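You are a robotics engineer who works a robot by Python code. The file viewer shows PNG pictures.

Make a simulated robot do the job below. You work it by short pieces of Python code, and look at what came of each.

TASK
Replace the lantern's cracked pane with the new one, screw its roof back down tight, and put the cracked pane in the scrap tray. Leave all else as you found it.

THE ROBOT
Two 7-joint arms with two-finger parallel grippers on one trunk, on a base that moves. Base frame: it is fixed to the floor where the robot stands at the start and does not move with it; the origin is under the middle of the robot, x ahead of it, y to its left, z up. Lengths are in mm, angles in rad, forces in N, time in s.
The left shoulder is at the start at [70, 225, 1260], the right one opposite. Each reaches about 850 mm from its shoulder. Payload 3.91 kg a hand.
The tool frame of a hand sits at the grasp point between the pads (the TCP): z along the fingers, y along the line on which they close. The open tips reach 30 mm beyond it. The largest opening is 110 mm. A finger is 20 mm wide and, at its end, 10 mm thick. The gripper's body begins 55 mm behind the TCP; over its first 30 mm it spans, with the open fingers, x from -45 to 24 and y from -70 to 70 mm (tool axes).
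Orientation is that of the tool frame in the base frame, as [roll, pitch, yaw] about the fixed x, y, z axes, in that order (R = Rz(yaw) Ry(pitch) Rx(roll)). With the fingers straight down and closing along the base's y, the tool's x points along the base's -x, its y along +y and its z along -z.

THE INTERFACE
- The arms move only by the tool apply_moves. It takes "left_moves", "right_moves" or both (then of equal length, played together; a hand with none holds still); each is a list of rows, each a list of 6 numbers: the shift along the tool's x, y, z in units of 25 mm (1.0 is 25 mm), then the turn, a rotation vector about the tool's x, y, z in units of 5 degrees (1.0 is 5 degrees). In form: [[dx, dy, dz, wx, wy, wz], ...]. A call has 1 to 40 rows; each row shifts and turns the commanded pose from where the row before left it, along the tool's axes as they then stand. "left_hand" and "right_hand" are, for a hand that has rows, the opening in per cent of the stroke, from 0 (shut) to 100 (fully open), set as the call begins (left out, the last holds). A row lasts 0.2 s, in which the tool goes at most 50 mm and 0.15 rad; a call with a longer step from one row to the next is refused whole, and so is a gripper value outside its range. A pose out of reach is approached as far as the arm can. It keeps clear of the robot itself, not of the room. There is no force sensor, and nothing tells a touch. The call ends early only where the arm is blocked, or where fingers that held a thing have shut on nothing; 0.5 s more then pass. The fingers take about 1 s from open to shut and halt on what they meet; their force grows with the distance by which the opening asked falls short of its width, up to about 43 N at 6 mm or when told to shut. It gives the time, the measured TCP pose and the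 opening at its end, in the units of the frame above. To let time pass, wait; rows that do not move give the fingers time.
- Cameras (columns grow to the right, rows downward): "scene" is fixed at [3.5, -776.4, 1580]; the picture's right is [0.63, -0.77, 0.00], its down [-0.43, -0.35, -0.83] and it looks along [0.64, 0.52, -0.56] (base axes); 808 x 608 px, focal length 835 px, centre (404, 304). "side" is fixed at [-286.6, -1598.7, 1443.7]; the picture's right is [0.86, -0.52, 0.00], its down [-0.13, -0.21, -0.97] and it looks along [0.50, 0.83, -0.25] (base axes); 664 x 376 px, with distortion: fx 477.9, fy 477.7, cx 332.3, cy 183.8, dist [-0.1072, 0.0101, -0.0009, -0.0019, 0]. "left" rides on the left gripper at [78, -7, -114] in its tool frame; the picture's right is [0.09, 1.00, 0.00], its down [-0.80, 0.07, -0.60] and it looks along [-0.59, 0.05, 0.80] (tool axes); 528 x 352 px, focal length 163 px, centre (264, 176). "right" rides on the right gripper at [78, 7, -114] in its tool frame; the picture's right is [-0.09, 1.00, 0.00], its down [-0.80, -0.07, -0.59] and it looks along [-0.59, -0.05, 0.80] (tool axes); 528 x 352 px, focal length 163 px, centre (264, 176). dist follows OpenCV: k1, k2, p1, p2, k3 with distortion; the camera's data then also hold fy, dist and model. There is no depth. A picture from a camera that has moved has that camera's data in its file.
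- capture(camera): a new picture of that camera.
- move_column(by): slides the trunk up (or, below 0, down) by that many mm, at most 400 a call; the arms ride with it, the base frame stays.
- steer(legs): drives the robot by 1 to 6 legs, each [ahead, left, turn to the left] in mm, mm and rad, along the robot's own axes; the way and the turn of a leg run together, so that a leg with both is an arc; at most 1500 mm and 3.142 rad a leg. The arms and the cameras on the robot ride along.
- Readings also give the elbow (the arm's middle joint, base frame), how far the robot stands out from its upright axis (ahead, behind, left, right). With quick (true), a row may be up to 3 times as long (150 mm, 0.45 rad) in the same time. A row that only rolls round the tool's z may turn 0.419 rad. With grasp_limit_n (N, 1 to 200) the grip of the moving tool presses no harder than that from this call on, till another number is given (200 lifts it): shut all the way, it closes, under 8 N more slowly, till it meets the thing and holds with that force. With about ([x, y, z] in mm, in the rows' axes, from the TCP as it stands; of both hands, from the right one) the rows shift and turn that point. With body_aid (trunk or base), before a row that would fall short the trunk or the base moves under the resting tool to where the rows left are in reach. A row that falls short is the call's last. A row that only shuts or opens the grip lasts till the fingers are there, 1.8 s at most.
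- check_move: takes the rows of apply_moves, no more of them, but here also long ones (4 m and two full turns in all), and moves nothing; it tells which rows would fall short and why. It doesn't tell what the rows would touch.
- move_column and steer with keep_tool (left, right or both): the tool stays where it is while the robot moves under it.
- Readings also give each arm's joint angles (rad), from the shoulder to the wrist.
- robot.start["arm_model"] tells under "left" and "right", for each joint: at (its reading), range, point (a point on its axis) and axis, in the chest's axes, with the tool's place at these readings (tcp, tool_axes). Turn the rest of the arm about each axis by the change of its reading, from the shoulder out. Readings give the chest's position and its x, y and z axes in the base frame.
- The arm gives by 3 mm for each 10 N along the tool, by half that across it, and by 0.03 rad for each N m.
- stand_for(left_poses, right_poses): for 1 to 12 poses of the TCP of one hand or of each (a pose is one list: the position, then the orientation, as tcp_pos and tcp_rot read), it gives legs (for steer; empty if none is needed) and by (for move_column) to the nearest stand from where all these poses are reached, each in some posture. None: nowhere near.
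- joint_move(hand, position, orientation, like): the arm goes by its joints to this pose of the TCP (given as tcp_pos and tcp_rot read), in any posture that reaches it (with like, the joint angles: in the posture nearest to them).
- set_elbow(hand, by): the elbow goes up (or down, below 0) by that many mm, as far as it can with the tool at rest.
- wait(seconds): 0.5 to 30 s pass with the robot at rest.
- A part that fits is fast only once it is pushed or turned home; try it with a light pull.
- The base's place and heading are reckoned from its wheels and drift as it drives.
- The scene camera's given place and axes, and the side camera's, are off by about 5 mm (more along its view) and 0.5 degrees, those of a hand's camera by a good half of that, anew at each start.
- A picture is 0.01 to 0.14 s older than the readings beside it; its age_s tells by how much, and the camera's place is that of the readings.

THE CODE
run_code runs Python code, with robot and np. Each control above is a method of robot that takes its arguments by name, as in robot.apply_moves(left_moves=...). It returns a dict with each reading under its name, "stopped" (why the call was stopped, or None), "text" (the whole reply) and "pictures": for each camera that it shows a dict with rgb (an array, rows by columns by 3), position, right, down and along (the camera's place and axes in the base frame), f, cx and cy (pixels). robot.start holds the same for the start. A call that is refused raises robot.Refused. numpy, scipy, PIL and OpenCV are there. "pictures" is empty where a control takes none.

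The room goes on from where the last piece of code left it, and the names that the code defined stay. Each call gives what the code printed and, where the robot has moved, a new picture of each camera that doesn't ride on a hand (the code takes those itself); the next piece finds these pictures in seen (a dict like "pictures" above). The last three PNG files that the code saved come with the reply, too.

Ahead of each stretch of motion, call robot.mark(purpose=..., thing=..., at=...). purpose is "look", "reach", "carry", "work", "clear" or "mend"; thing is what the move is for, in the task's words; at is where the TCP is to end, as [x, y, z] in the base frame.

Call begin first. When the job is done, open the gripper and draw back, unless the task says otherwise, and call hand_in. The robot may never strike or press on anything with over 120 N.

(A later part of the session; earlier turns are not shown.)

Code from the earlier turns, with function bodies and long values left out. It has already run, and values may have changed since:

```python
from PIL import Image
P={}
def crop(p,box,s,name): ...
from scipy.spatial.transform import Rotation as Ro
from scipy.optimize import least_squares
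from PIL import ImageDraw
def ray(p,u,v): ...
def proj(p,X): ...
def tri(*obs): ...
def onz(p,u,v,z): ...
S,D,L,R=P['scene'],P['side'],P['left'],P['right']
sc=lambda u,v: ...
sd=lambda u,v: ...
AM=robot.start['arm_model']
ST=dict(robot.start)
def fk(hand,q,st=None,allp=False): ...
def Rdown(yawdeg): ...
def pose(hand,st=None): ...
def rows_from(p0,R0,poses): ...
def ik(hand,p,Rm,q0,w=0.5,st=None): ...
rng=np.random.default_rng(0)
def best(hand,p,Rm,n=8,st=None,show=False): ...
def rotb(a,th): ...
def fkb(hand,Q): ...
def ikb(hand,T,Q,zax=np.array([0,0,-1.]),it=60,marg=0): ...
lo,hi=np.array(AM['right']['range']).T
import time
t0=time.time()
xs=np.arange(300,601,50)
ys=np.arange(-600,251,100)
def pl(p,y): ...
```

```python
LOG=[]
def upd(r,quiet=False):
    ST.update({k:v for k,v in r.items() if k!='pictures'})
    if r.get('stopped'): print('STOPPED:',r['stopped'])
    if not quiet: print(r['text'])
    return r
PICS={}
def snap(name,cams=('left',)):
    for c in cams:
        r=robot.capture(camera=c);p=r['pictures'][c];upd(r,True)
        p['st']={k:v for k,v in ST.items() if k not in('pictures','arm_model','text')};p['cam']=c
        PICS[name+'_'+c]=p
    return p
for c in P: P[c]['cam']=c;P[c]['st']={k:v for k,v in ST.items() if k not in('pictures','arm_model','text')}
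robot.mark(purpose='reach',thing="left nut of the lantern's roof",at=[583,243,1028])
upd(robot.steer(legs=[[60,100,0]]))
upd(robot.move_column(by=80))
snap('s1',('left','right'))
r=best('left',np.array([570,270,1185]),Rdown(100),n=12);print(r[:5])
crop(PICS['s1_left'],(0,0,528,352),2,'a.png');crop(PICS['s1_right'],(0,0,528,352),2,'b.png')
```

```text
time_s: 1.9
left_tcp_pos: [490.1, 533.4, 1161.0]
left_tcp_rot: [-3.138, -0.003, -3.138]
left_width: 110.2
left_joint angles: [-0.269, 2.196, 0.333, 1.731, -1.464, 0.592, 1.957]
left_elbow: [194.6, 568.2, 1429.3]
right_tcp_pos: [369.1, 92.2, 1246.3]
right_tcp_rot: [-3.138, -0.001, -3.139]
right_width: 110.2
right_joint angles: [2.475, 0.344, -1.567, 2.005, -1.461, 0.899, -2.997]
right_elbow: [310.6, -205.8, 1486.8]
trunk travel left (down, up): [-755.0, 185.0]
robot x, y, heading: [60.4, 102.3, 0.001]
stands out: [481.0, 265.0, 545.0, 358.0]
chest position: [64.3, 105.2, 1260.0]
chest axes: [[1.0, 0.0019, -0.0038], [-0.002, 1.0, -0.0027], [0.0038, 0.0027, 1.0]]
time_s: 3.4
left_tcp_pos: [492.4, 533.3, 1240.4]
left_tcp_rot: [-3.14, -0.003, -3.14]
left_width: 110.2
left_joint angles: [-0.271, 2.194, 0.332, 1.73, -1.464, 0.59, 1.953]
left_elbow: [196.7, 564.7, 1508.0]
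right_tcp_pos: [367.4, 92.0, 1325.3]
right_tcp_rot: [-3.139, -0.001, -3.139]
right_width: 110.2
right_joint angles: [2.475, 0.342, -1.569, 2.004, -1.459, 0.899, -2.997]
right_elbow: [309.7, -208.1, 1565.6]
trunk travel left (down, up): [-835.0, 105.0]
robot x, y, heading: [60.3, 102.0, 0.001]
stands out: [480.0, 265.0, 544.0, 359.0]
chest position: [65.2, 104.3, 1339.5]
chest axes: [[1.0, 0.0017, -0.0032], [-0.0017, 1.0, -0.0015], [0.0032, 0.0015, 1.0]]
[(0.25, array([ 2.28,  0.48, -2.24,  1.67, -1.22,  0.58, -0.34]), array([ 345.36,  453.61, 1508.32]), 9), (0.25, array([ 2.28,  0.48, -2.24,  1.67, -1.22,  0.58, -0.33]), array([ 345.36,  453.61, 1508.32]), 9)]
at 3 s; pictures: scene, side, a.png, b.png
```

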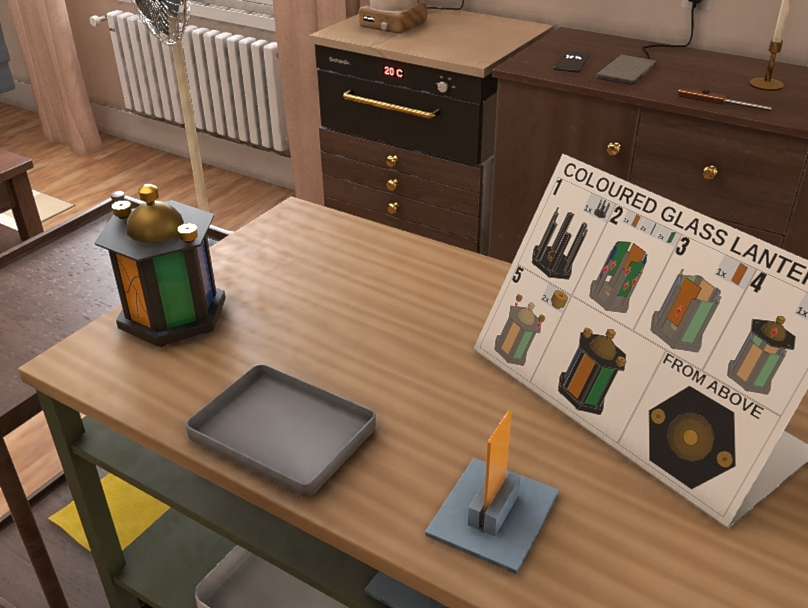

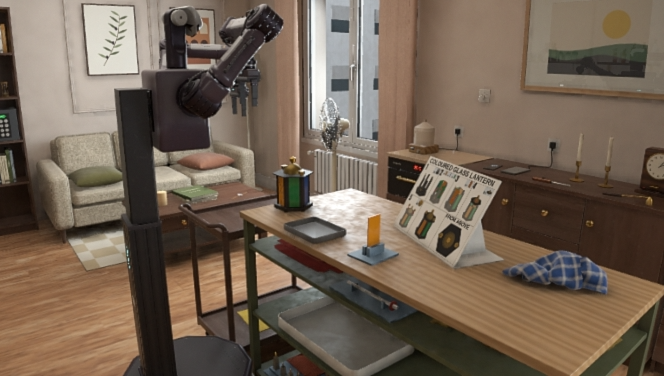

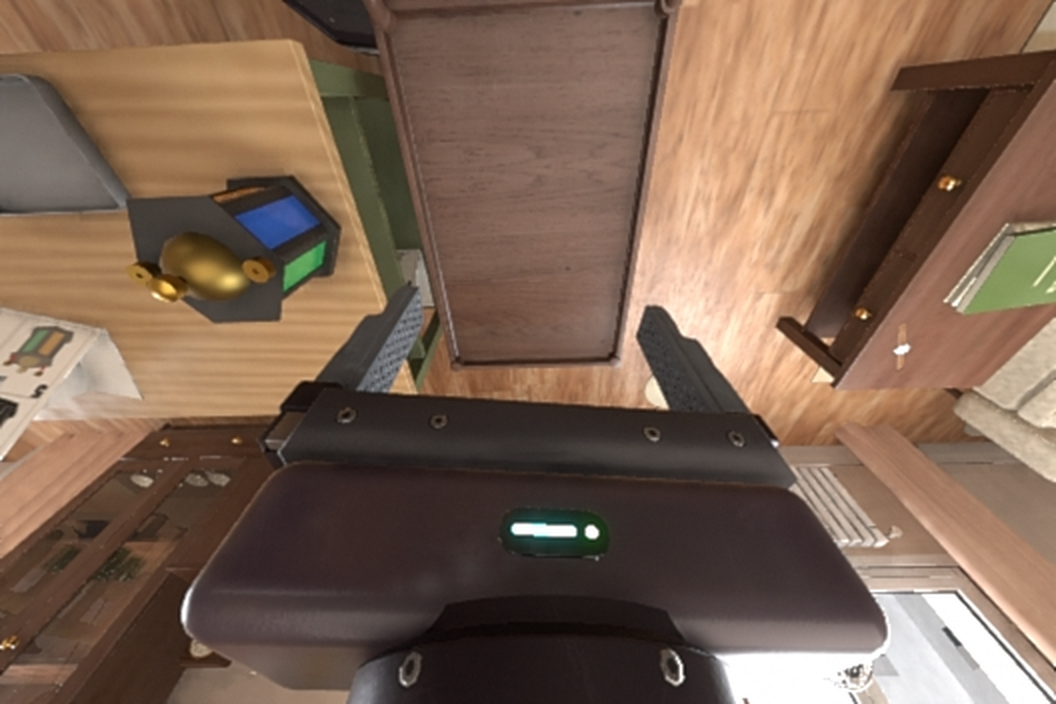

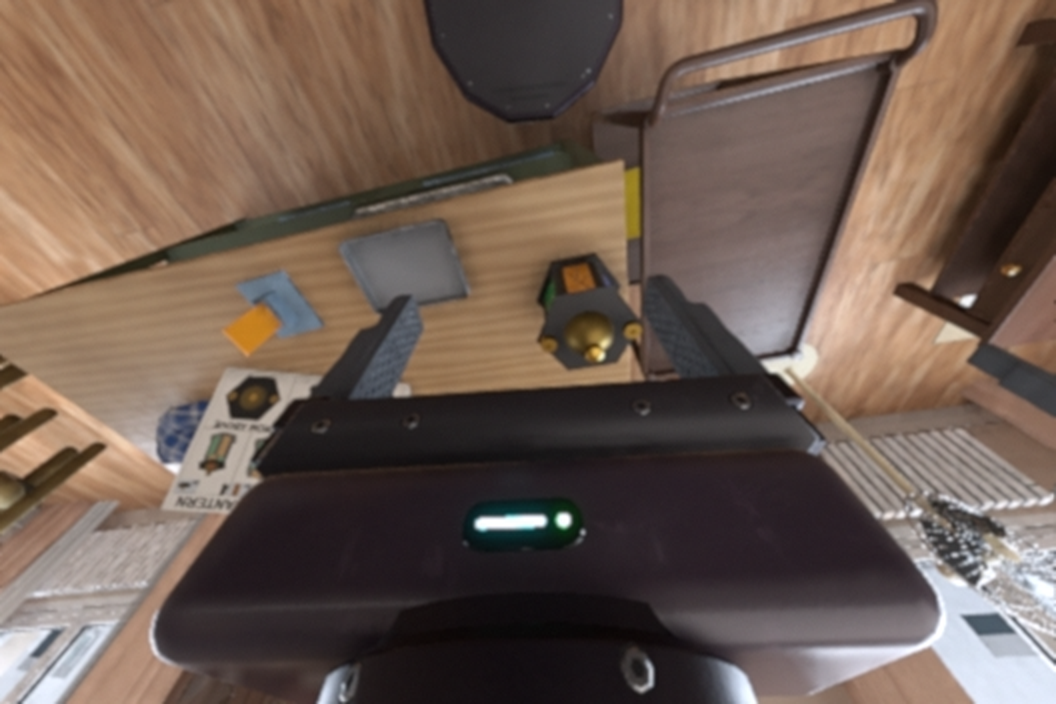

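```python
print(tri((PICS['s1_left'],256/2,268/2),(PICS['s1_right'],633/2,332/2),sc(256,224)))
upd(robot.joint_move(hand='left',position=[578,255,1180],orientation=[np.pi,0,float(np.radians(115))],like=[2.28,0.44,-2.24,1.63,-1.22,0.58,1.5]))
snap('a1')
crop(PICS['a1_left'],(0,0,528,352),2,'a.png')
```

```text
(array([ 581.24,  237.26, 1013.03]), [4.5, 3.5, 8.0])
time_s: 9.5
left_tcp_pos: [577.6, 254.4, 1179.9]
left_tcp_rot: [-3.14, 0.003, 2.004]
left_width: 110.2
left_joint angles: [2.244, 0.457, -2.194, 1.644, -1.237, 0.571, 1.529]
left_elbow: [355.9, 443.4, 1503.7]
right_tcp_pos: [367.3, 91.7, 1325.7]
right_tcp_rot: [-3.139, -0.001, -3.139]
right_width: 110.2
right_joint angles: [2.477, 0.339, -1.566, 2.0, -1.461, 0.901, -2.995]
right_elbow: [308.1, -202.6, 1567.1]
trunk travel left (down, up): [-835.0, 105.0]
robot x, y, heading: [60.3, 102.0, 0.001]
stands out: [586.0, 265.0, 422.0, 360.0]
chest position: [66.5, 101.4, 1340.2]
chest axes: [[1.0, 0.0017, -0.0038], [-0.0017, 1.0, -0.0005], [0.0038, 0.0005, 1.0]]
at 10 s; pictures: scene, side, a.png
```

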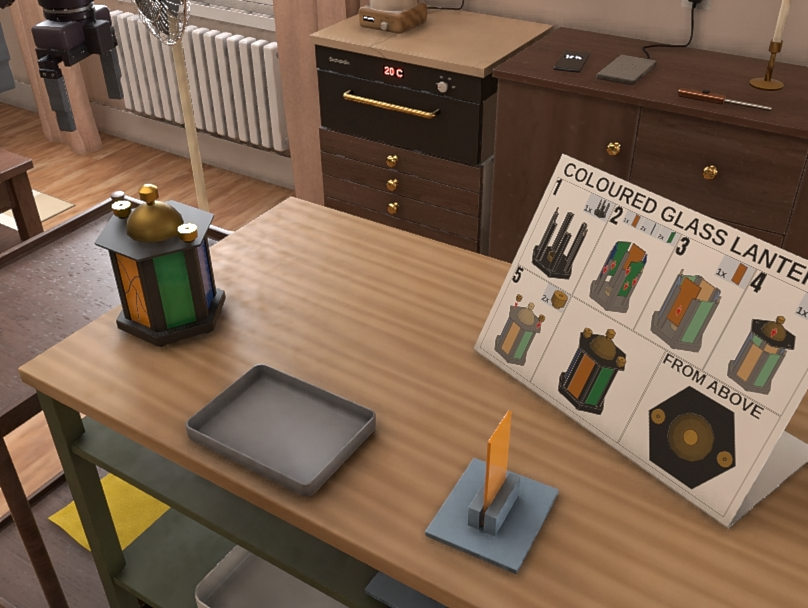

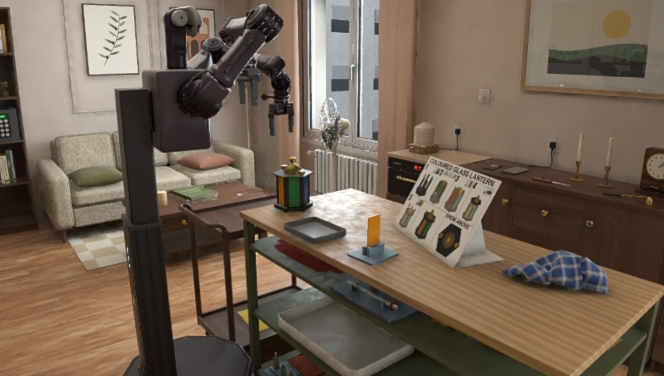

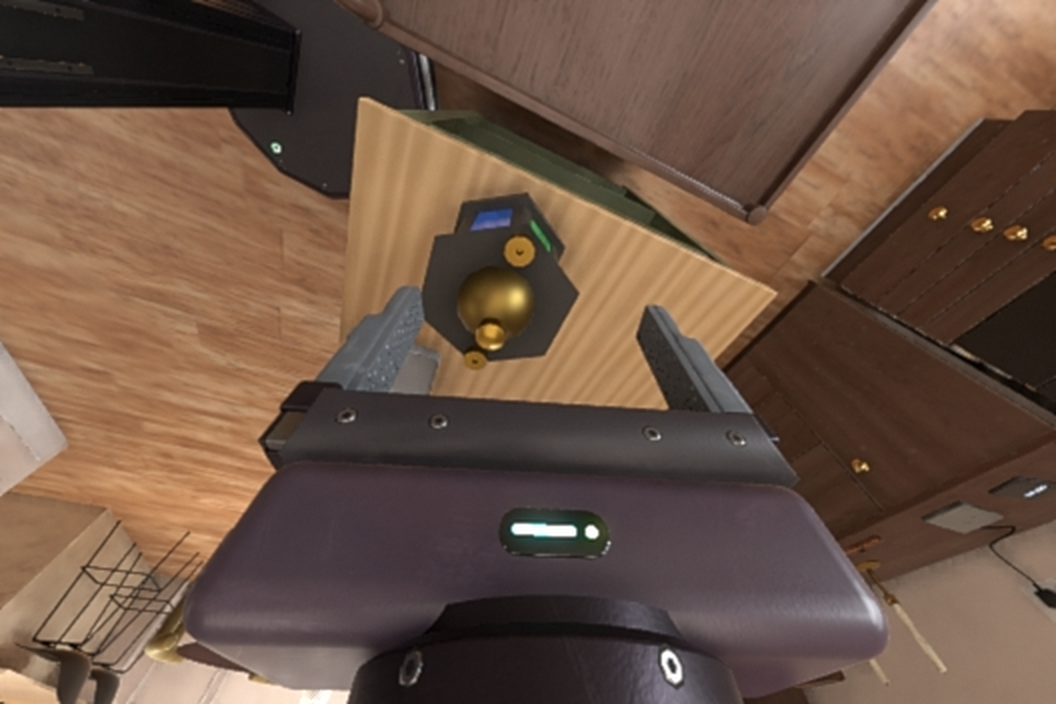

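```python
CMD={}
def yawof(hand):
    p,Rm=pose(hand);return np.degrees(np.arctan2(Rm[1,0],Rm[0,0]))
def seg(p0,R0,p1,R1=None,dyaw=0,v=30,w=0.14,n=None):
    p1=np.array(p1,float)
    if R1 is None: R1=Ro.from_euler('z',dyaw,degrees=True).as_matrix()@R0
    rv=Ro.from_matrix(Ro.from_euler('z',-dyaw,degrees=True).as_matrix()@R1@R0.T).as_rotvec()
    n=n or max(1,int(np.ceil(max(np.linalg.norm(p1-p0)/v,np.linalg.norm(rv+[0,0,np.radians(dyaw)])/w))))
    return [(p0+(p1-p0)*s,Ro.from_euler('z',dyaw*s,degrees=True).as_matrix()@Ro.from_rotvec(rv*s).as_matrix()@R0) for s in np.arange(1,n+1)/n]
def status(hand):
    p,Rm=pose(hand)
    print(hand,'t',ST['time_s'],'p',p,'yaw %.2f'%yawof(hand),'tilt(mrad)',Rm[:2,2]*1000,'w',ST[hand+'_width'],'q',np.array(ST[hand+'_joint angles']),'chest',ST['chest position'])
def play(hand,poses,opening=None,start=None,check=False,**kw):
    p0,R0=start or CMD[hand]
    a={hand+'_moves':rows_from(p0,R0,poses)}
    if check: return print(robot.check_move(**a)['text'])
    if opening is not None: a[hand+'_hand']=float(min(100,opening/1.1))
    r=upd(robot.apply_moves(**a,**kw),True);CMD[hand]=poses[-1];status(hand)
    extra=[k for k in r if k not in robot.start]
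    if extra: print({k:r[k] for k in extra})
    return r
def go(hand,p,R1=None,dyaw=0,v=30,w=0.14,n=None,opening=None,**kw):
    return play(hand,seg(*CMD[hand],p,R1,dyaw,v,w,n),opening,**kw)
CMD['left']=(np.array([578,255,1180.]),Rdown(115))
go('left',[581,243,1135],dyaw=-85);snap('a2',('left','scene','side'))
go('left',[582,240,1100],dyaw=-85,opening=60);snap('a3',('left','scene','side'))
go('left',[582,240,1068],dyaw=-80,opening=40);snap('a4',('left','scene','side'))
for n,f in zip(['a2','a3','a4'],'abc'): crop(PICS[n+'_left'],(164,50,364,220),5,f+'.png')
```

```text
left t 12.1 p [ 581.2  241.7 1135.5] yaw 29.74 tilt(mrad) [0.08 1.88] w 110.2 q [ 2.18  0.41 -2.25  1.65 -1.12  0.52  0.11] chest [66.5, 101.1, 1340.1]
{"left joints allow a turn about the tool's z of": [3.316, -2.967]}
left t 14.8 p [ 582.   240.2 1099. ] yaw -55.35 tilt(mrad) [-4.35 -1.79] w 59.9 q [ 2.07  0.42 -2.21  1.62 -1.12  0.43 -1.38] chest [66.8, 101.5, 1340.6]
{"left joints allow a turn about the tool's z of": [1.745, -4.538]}
left t 17.1 p [ 581.9  239.4 1067.9] yaw -135.39 tilt(mrad) [-6.77  2.59] w 40.0 q [ 2.03  0.39 -2.27  1.62 -1.04  0.4  -2.75] chest [65.6, 101.5, 1339.8]
{"left joints allow a turn about the tool's z of": [0.349, -5.934]}
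at 17 s; pictures: scene, side, a.png, b.png, c.png
```

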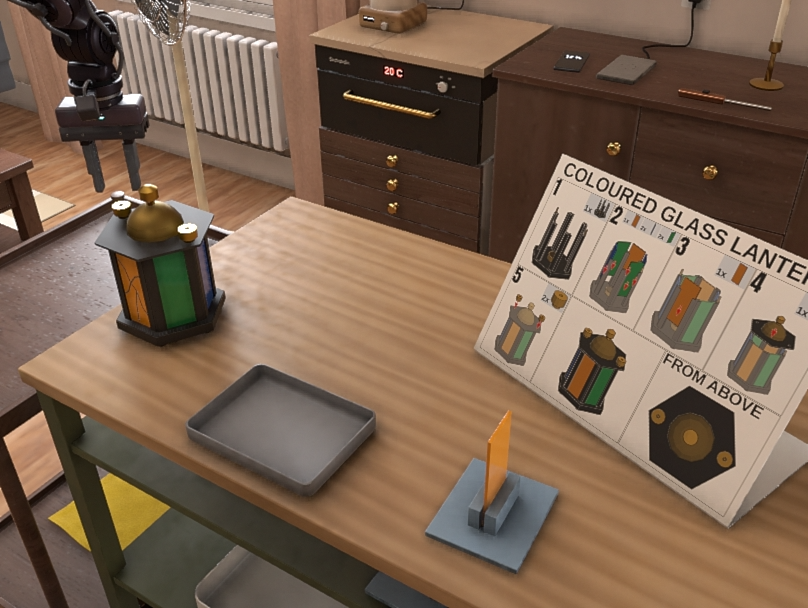

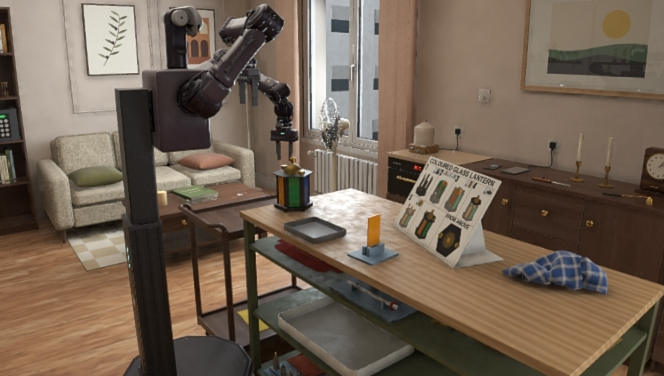

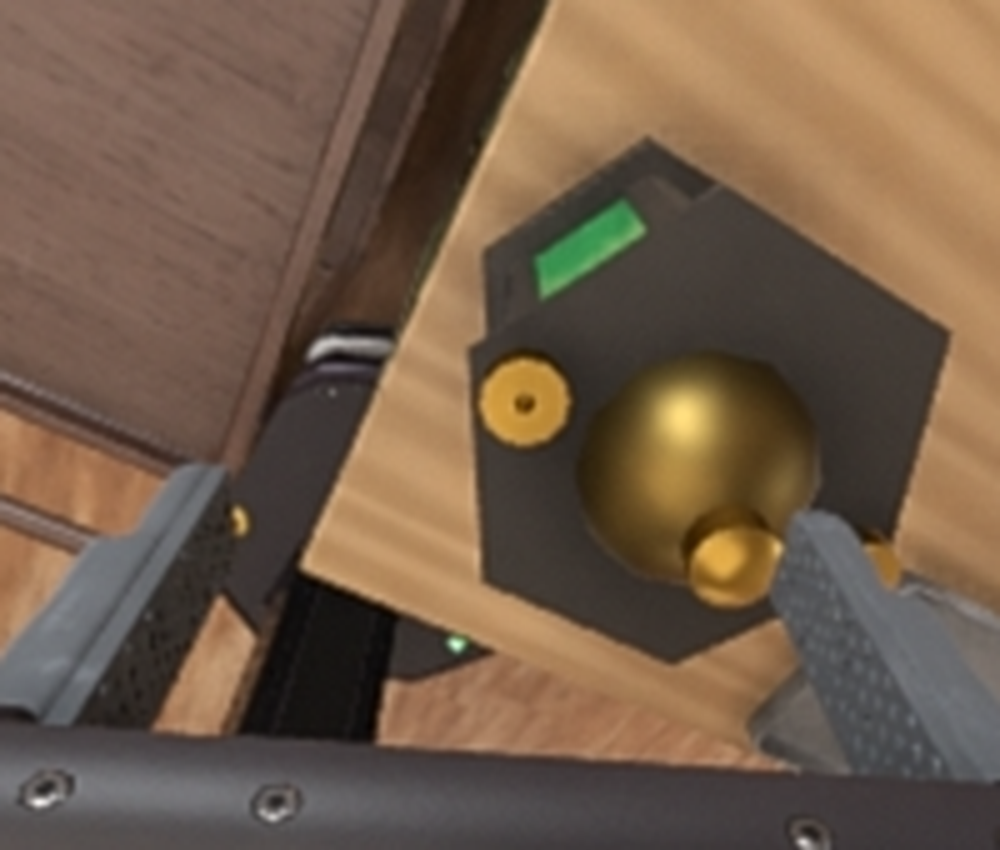

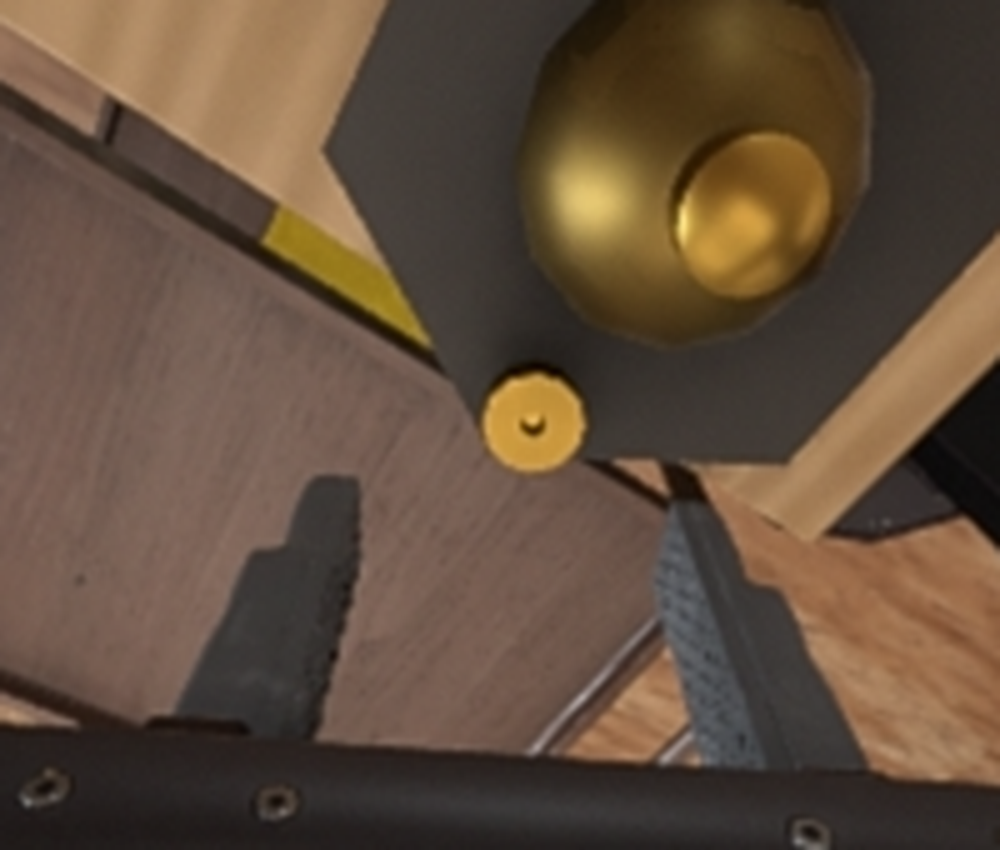

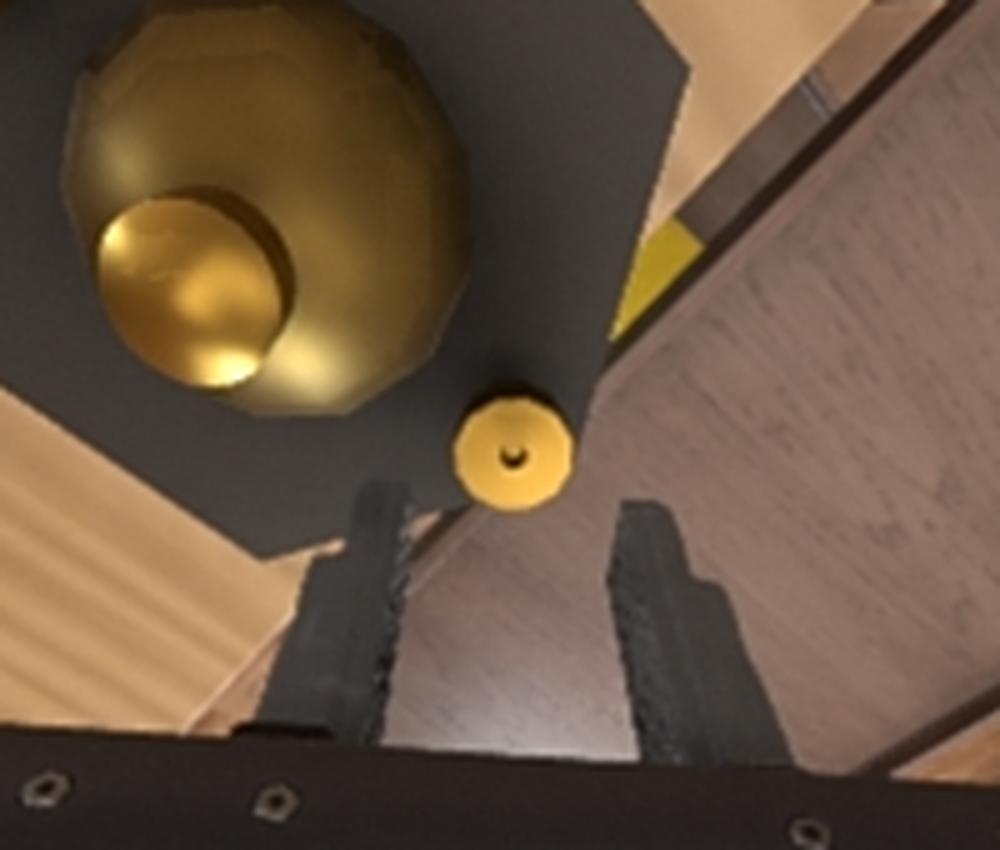

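```python
from scipy.ndimage import map_coordinates, gaussian_filter
CAL={c:np.zeros(6) for c in ['left','right','scene','side']}  # shift (mm), turn (mrad) in camera axes
def cam(p,c=None,e=None):
    c=CAL[p['cam']] if c is None else c
    M=np.array([p['right'],p['down'],p['along']]).T
    U,_,Vt=np.linalg.svd(M);M=U@Vt
    q=dict(p);q['position']=p['position']+M@c[:3];M=M@Ro.from_rotvec(c[3:]/1000).as_matrix()
    if e is not None:
        q['position']=q['position']+e[:3];M=Ro.from_rotvec(e[3:]/1000).as_matrix()@M
    q['right'],q['down'],q['along']=M.T;return q
def u3(a): a=np.radians(a);return np.array([np.cos(a),np.sin(a),0])
def LP(m,name):
    cx,cy,yaw,Rr,zr,Rn,zn,Rb,zb=m[:9];c=np.array([cx,cy,0])
    if name=='nL': return c+Rn*u3(90+yaw)+[0,0,zn]
    if name=='nR': return c+Rn*u3(270+yaw)+[0,0,zn]
    if name[0]=='r': return c+Rr*u3(int(name[1:])+yaw)+[0,0,zr]
    if name[0]=='b': return c+Rb*u3(int(name[1:])+yaw)+[0,0,zb]
    if name=='T1': return np.array([m[9],m[10],m[13]])
    if name=='T2': return np.array([m[11],m[12],m[13]])
c5=lambda d:{k:(164+u/5,50+v/5) for k,(u,v) in d.items()}
c2=lambda d:{k:(u/2,v/2) for k,(u,v) in d.items()}
OBS={'a1_left':c2(dict(nL=(519,252),nR=(475,361),r150=(434,236),r30=(578,293),r330=(545,355),T1=(361,97),T2=(777,294))),
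'a2_left':c5(dict(nL=(525,403),r90=(470,347),r30=(722,184),r330=(951,331),r150=(484,580),r210=(673,663),T1=(301,568))),
'a3_left':c5(dict(nL=(534,422),r30=(325,151),r150=(788,464),T1=(815,541))),
'a4_left':c5(dict(nL=(513,454),r150=(690,68),r30=(262,560)))}
m0=np.array([590,172,7,88,990,69,1012,88,850,380,250,1010,335,830.])
def f(x):
    r=[x[:3]/3*.4,x[3:6]/5*.4]
    for n,d in OBS.items():
        q=cam(PICS[n],x[:6])
        for k,uv in d.items(): r.append(proj(q,LP(x[6:],k))-uv)
    return np.concatenate(r)
s=least_squares(f,np.r_[np.zeros(6),m0]);print(s.x,s.fun.std());print(s.fun)
print(np.sqrt(np.diag(np.linalg.inv(s.jac.T@s.jac)))*.4)
CAL['left']=s.x[:6];LM=s.x[6:]
for n in ['a1','a2','a3','a4']:
    p=PICS[n+'_left'];t,Rm=pose('left',p['st']);print(Rm.T@(p['position']-t),Rm.T@p['along']*1000,Rm.T@p['right']*1000)
crop(PICS['a4_scene'],(50,90,230,270),5,'a.png');crop(PICS['a3_left'],(0,0,528,352),2,'b.png');crop(PICS['a4_left'],(0,0,528,352),2,'c.png')
```

```text
[    -2.39     -0.74     -0.69      0.94     -0.95     -1.49    584.6     173.07      7.21     82.9    1001.3      63.59   1020.73 -10216.31
   7892.8     368.4     242.21    973.41    318.68    843.42] 0.3074598135693406
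[-0.32 -0.1  -0.09  0.08 -0.08 -0.12  0.27 -0.12  0.12 -0.45  0.96 -0.01  0.52  0.06 -0.32 -0.09 -0.48  0.07 -0.    0.    0.19 -0.04 -0.32  0.66
  0.44  0.02 -0.11 -0.2  -0.12  0.15 -0.03  0.13  0.42  0.02  0.23  0.55 -0.16  0.08 -0.51  0.03 -0.65  0.06 -0.13 -0.02 -0.04 -0.53 -0.27 -0.22]
Traceback (most recent call last):
  File "code11", line 35, in <module>
    print(np.sqrt(np.diag(np.linalg.inv(s.jac.T@s.jac)))*.4)
                          ~~~~~~~~~~~~~^^^^^^^^^^^^^^^
numpy.linalg.LinAlgError: Singular matrix
at 17 s; pictures: none, as the robot has not moved
```

```python
CAL['left']=s.x[:6];LM=s.x[6:].copy();LM[7:9]=[85,860]
for n in ['a1','a2','a3','a4']:
    p=PICS[n+'_left'];t,Rm=pose('left',p['st']);print(Rm.T@(p['position']-t),Rm.T@p['along']*1000,Rm.T@p['right']*1000)
crop(PICS['a4_scene'],(50,90,230,270),6,'a.png');crop(PICS['s1_left'],(50,10,190,170),7,'b.png');crop(PICS['s1_right'],(240,70,350,200),8,'c.png')
```

```text
[  79.19   -6.59 -115.43] [-589.76   52.2   805.89] [ 88.64 996.13   0.35]
[  78.53   -9.63 -113.51] [-593.1    52.08  803.53] [ 87.01 996.25  -0.3 ]
[  78.07   -7.06 -115.81] [-592.36   53.72  803.85] [ 87.51 996.18  -2.21]
[  77.31   -5.07 -115.2 ] [-590.64   51.87  805.19] [ 90.8  995.87   2.34]
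at 17 s; pictures: a.png, b.png, c.png
```

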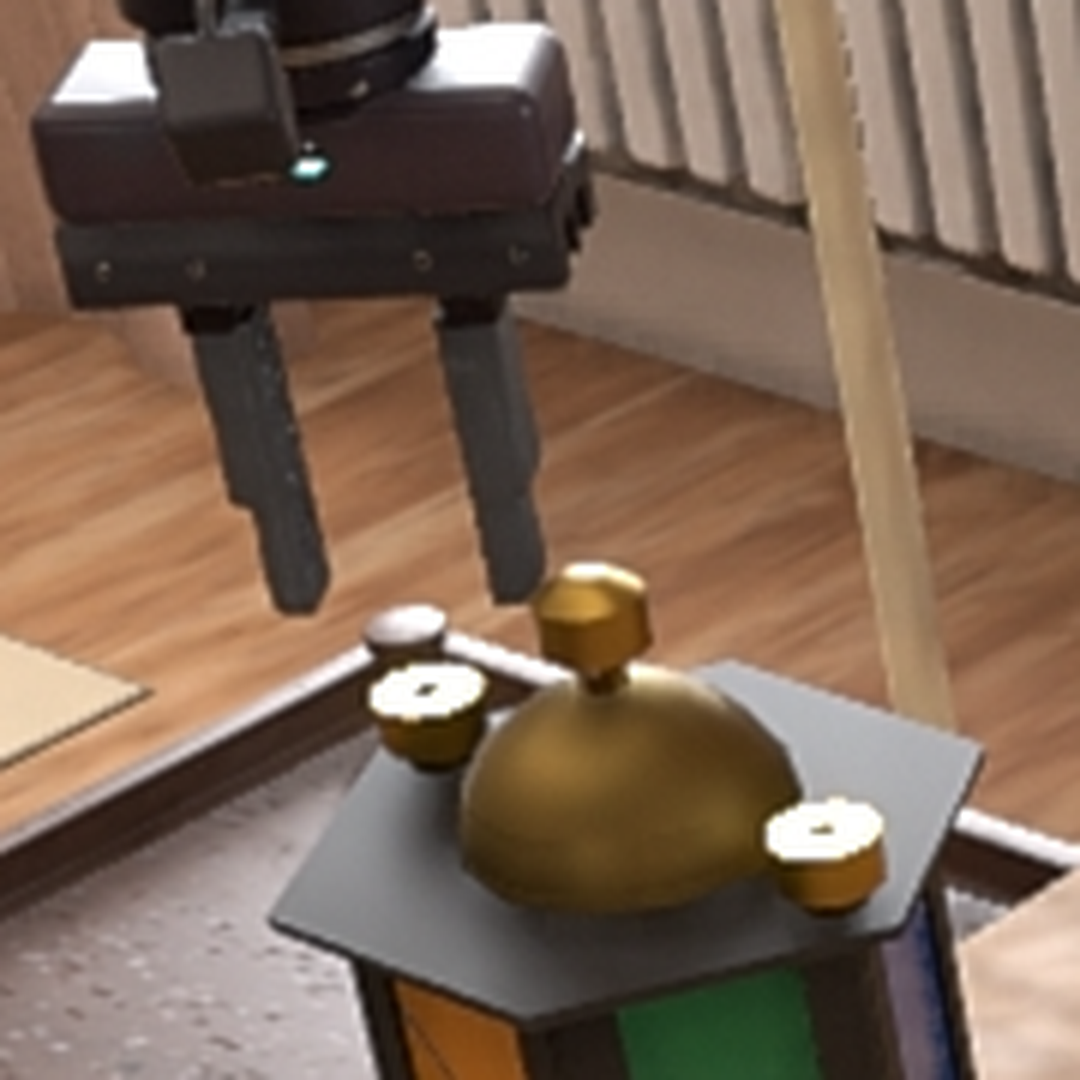

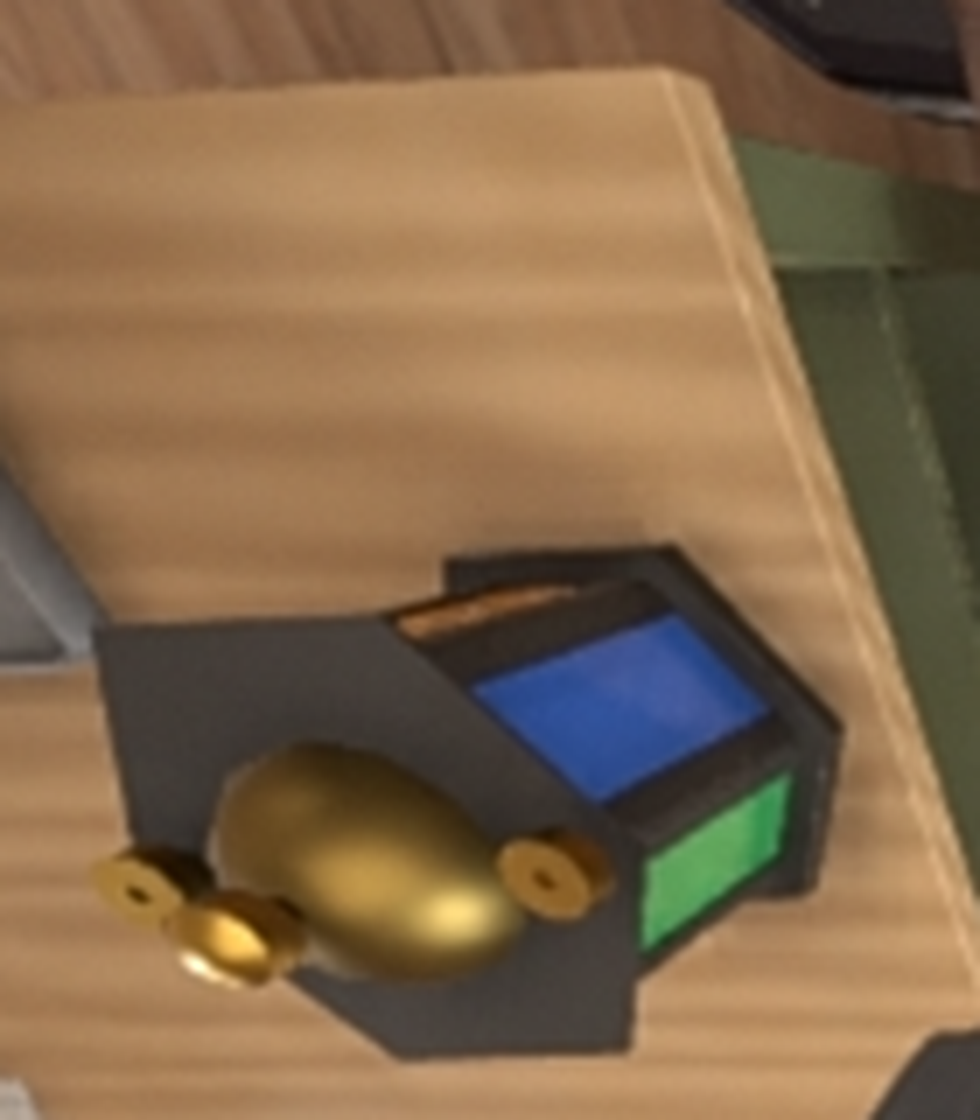

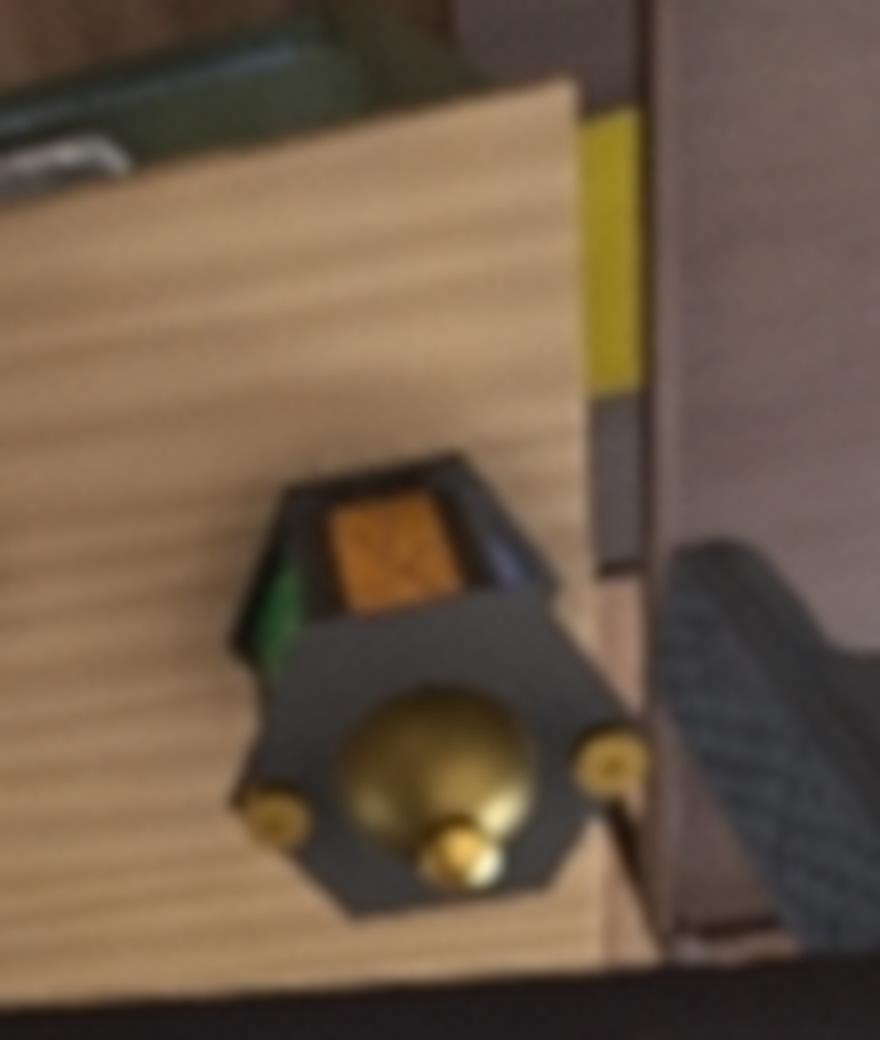

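```python
cc=lambda x0,y0,s,d:{k:(x0+u/s,y0+v/s) for k,(u,v) in d.items()}
OBS['s1_left']=cc(50,10,7,dict(nL=(546,878),nR=(137,890),r210=(93,630),r150=(386,616),r30=(630,1051),r330=(400,1062),T1=(665,66)))
OBS['s1_right']=cc(240,70,8,dict(nL=(613,765),nR=(274,820),r30=(552,888),r330=(354,920),r270=(226,803),T1=(575,76)))
OBS['a4_scene']=cc(50,90,6,dict(nL=(428,690),nR=(824,830),r150=(270,916),r210=(526,1019),r270=(903,924),r330=(985,745),r30=(725,659)))
OBS['a4_scene'].update(T1=(18.5,370),T2=(293,196.5))
OBS['a4_side']=cc(230,140,6,dict(nR=(430,183),nL=(325,153),r150=(259,198),r210=(327,221),r270=(445,218),r330=(497,188),T1=(60,430),T2=(728,289)))
MOUNT={}
def mounts():
    for h in ['left','right']:
        ps=[p for p in list(PICS.values())+[P[h]] if p['cam']==h]
        ts=[];Ms=[]
        for p in ps:
            t,Rm=pose(h,p['st']);ts.append(Rm.T@(p['position']-t));Ms.append(Rm.T@np.array([p['right'],p['down'],p['along']]).T)
        MOUNT[h]=(np.array([78.,-7 if h=='left' else 7,-114.]),Ro.from_matrix(np.array(Ms)).mean().as_matrix());print(h,np.mean(ts,0),np.std(ts,0),MOUNT[h][1].T*1000)
mounts()
def avgcam(p):
    if p['cam'] not in MOUNT: return p
    t,Rm=pose(p['cam'],p['st']);o,M=MOUNT[p['cam']]
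    q=dict(p);q['position']=(p['position']+t+Rm@o)/2
    q['right'],q['down'],q['along']=Ro.from_matrix(np.array([Rm@M,np.array([p['right'],p['down'],p['along']]).T])).mean().as_matrix().T
    return q
names=list(OBS);AV={n:avgcam(PICS[n]) for n in names};cn=['left','right','scene','side']
def f(x,pr=False):
    C=dict(zip(cn,x[:24].reshape(4,6)));m=x[24:38];E=x[38:].reshape(-1,6)
    r=[C['left']/[2,2,2,4,4,4],C['right']/[2,2,2,4,4,4],C['scene']/[6,6,10,8,8,8],C['side']/[6,6,10,8,8,8],(m[7:9]-[85,860]),(E/[.6,.6,.6,1.3,1.3,1.3]).ravel()]
    for i,n in enumerate(names):
        q=cam(AV[n],C[AV[n]['cam']],E[i]);rr=[(proj(q,LP(m,k))-uv) for k,uv in OBS[n].items()]
        if pr: print(n,E[i],np.array(rr).ravel())
        r+= [a/.3 for a in rr]
    return np.concatenate(r)
s=least_squares(f,np.r_[np.zeros(24),LM,np.zeros(6*len(names))]);f(s.x,True)
sg=np.sqrt(np.diag(np.linalg.inv(s.jac.T@s.jac)))
print(s.x[:24].reshape(4,6));print(sg[:24].reshape(4,6));print(s.x[24:38]);print(sg[24:38])
CAL.update(dict(zip(cn,s.x[:24].reshape(4,6))));LM=s.x[24:38].copy()
def over(p,box,s,name,lines=(),pts=(),q=None,gam=1):
    a=p['rgb'] if gam==1 else (255*(p['rgb']/255.)**gam).astype(np.uint8)
    im=Image.fromarray(a).crop(box); im=im.resize((int(im.width*s),int(im.height*s)),Image.BICUBIC);d=ImageDraw.Draw(im)
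    q=q or cam(avgcam(p))
    for l in lines:
        uv=(proj(q,np.array(l))-box[:2])*s;d.line([tuple(x) for x in uv],fill=(0,255,255),width=1)
    for X in pts:
        u,v=(proj(q,np.array(X))-box[:2])*s;d.line([u-6,v,u+6,v],fill=(255,0,0));d.line([u,v-6,u,v+6],fill=(255,0,0))
    if name: im.save(name)
    return im
def fingers(hand,st):
    t,Rm=pose(hand,st);w=st[hand+'_width']/2;ls=[]
    for sg in(1,-1):
        ls.append([t+Rm@np.array([x,sg*y,z]) for x,y,z in [(10,w,-20),(10,w,30),(10,w+10,30),(-10,w+10,30),(-10,w,30),(-10,w,-20),(-10,w,30),(10,w,30)]])
    return ls
def circ(c,r,n=36): return [np.array(c)+r*u3(a) for a in np.linspace(0,360,n+1)]
hexa=[LP(LM,'r%d'%a) for a in range(30,391,60)]
for n,f_,box,sc_ in [('a4_left','a.png',(194,90,334,210),8),('a2_left','b.png',(164,50,364,220),6),('a4_scene','c.png',(50,90,230,270),6)]:
    over(PICS[n],box,sc_,f_,fingers('left',PICS[n]['st'])+[hexa,circ(LP(LM,'nL'),12)])
```

```text
left [  78.48   -6.76 -114.84] [0.88 1.47 0.77] [[  88.35  996.09    0.01]
 [-801.17   71.07 -594.2 ]
 [-591.88   52.5   804.32]]
right [  77.44    6.88 -112.72] [0.26 0.57 0.32] [[ -87.71  996.14   -1.84]
 [-801.86  -71.7  -593.19]
 [-591.03  -50.55  805.06]]
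a1_left [ 0.5   0.31  0.16 -0.32 -0.27 -0.02] [ 0.13 -0.3  -0.05 -0.26  0.43 -0.    0.59  0.13 -0.32  0.09 -0.61  0.24 -0.05  0.32]
a2_left [-0.37  0.37  0.12  0.02  0.1   0.49] [-0.09 -0.28 -0.46  0.61  0.36 -0.09 -0.1  -0.26 -0.22  0.11 -0.1   0.09  0.57 -0.12]
a3_left [-0.05 -0.16  0.    0.32 -0.62 -0.64] [ 0.38  0.35 -0.06 -0.24 -0.05 -0.15 -0.47  0.04]
a4_left [-0.04 -0.2  -0.26 -0.26  0.09  0.28] [ 0.13  0.08 -0.2  -0.07  0.09 -0.09]
s1_left [-0.15 -0.31  0.03  0.58 -0.02 -0.37] [-0.01  0.22  0.69  0.56  0.14 -0.54 -1.13 -0.23 -0.36  0.15  0.18 -0.39  0.41  0.18]
s1_right [ 0.13 -0.02 -0.12 -0.36 -0.34  0.11] [-0.01 -0.13  0.3   0.07 -0.21  0.19  0.02  0.04  0.13 -0.22 -0.25  0.1 ]
a4_scene [0.03 0.02 0.04 0.05 0.46 0.05] [-0.04 -0.03  0.01 -0.29 -0.13  0.24  0.34 -0.26 -0.55 -0.1  -0.24  0.05  1.15  0.43 -0.28  0.11 -0.26 -0.16]
a4_side [-0.06 -0.02  0.03  0.09  0.04 -0.05] [ 0.08  0.07  0.28 -0.09 -0.38  0.11 -0.75 -0.07  0.4  -0.34  0.15  0.34  0.03 -0.03  0.19 -0.  ]
[[ -2.09  -2.97  -2.9   -1.45  -3.04   0.75]
 [ -0.1    0.43   1.95  -3.54  -1.9   -2.68]
 [  0.18  -5.14   3.4  -12.37  -8.72   9.23]
 [ -3.94  -1.63 -15.71   2.33   1.11   3.44]]
[[0.55 1.05 1.3  1.59 1.8  1.84]
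 [1.54 1.58 1.61 2.79 2.87 2.8 ]
 [3.18 2.94 3.62 2.18 2.66 2.45]
 [4.99 4.98 6.97 2.71 2.69 3.39]]
[ 584.92  170.32    7.11   85.44  994.93   65.77 1014.35   85.    860.    365.79  242.04  981.4   317.26  836.99]
[0.41 0.44 0.13 0.27 1.8  0.25 1.78 1.   1.   0.72 0.66 1.72 1.27 2.15]
at 17 s; pictures: a.png, b.png, c.png
```

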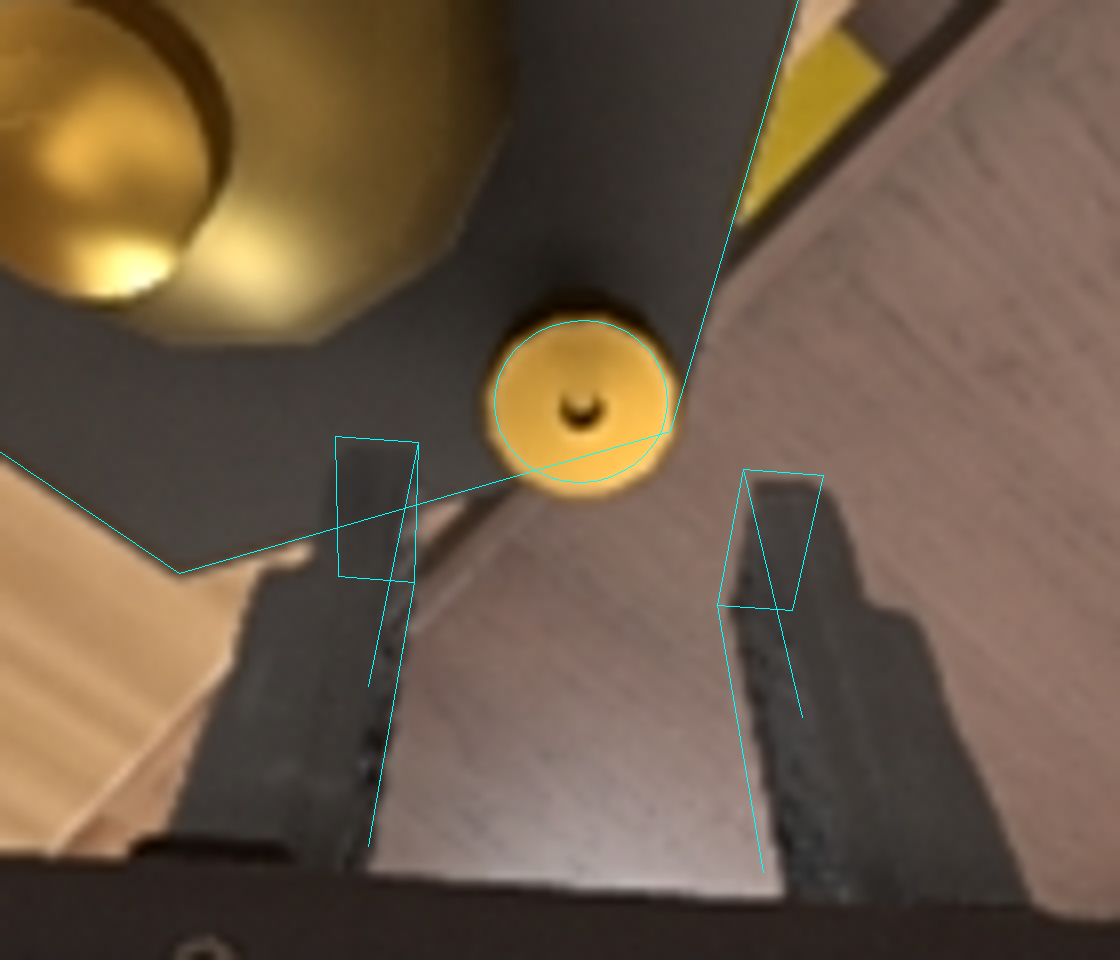

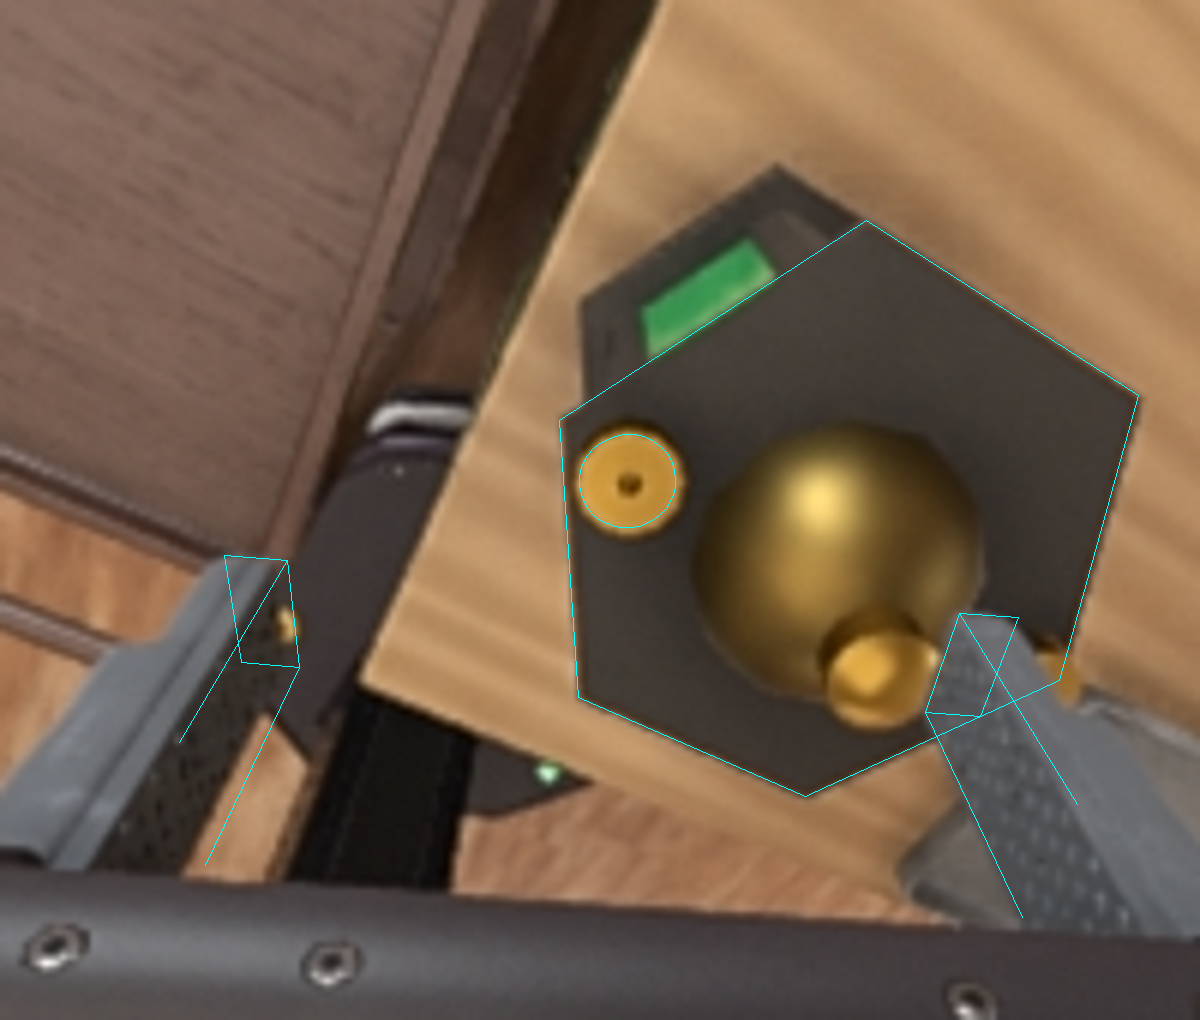

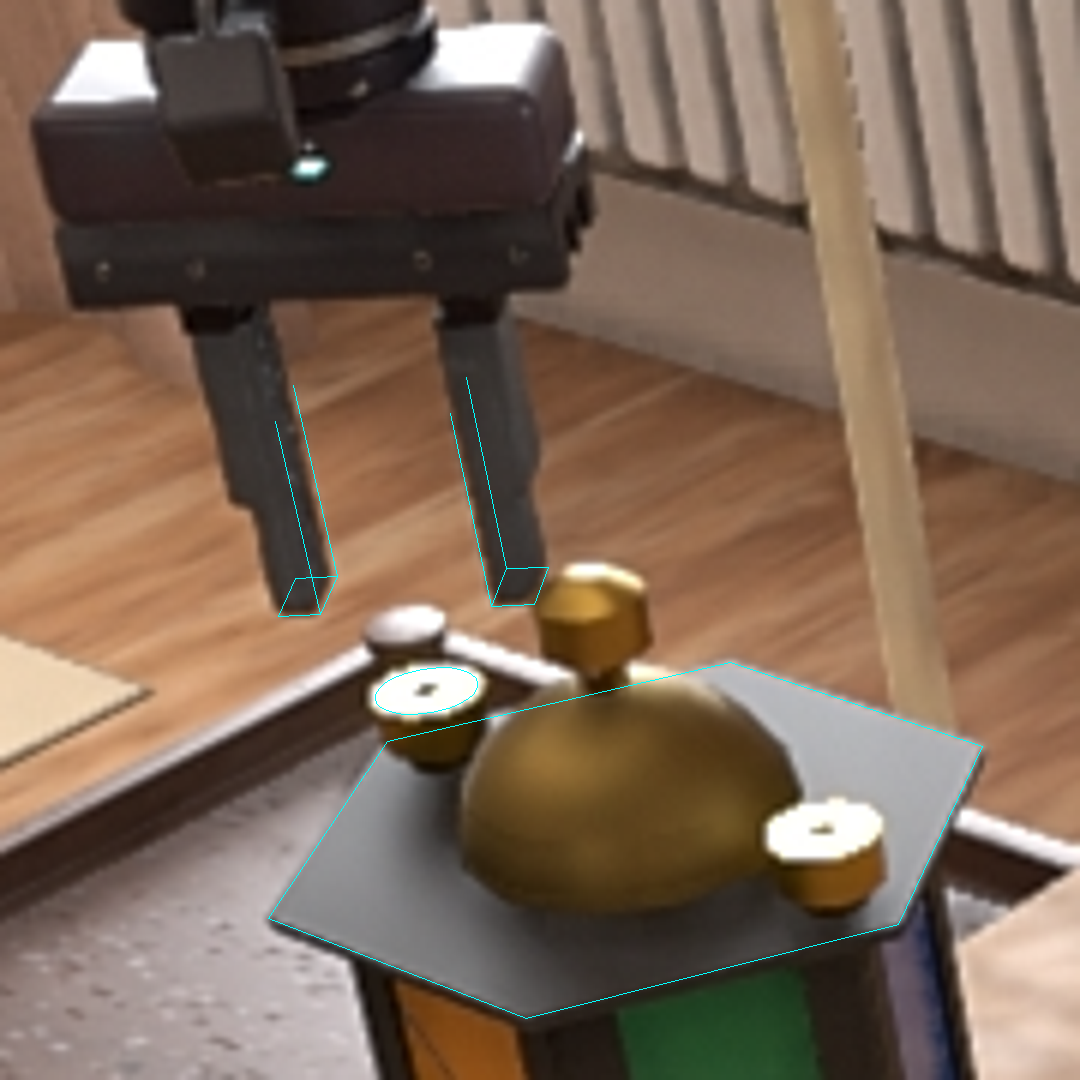

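```python
C0=np.array([LM[0],LM[1],0]);Z=np.array([0,0,1.])
ls=[circ(C0+Z*z,r) for z,r in [(995,40),(1005,38.5),(1015,34),(1025,25),(1045,12),(1059,12)]]+[circ(LP(LM,k)-Z*dz,r) for k in('nL','nR') for dz,r in[(0,13.3),(13,13.3),(19.4,7)]]
for n,f_,box,sc_ in [('a4_left','a.png',(160,30,310,170),7),('a3_left','b.png',(230,30,360,160),8),('a4_scene','c.png',(100,175,210,255),10)]:
    over(PICS[n],box,sc_,f_,ls,gam=.7)
print(LP(LM,'nL'),LP(LM,'nR'))
```

```text
[ 576.77  235.58 1014.35] [ 593.06  105.06 1014.35]
at 17 s; pictures: a.png, b.png, c.png
```

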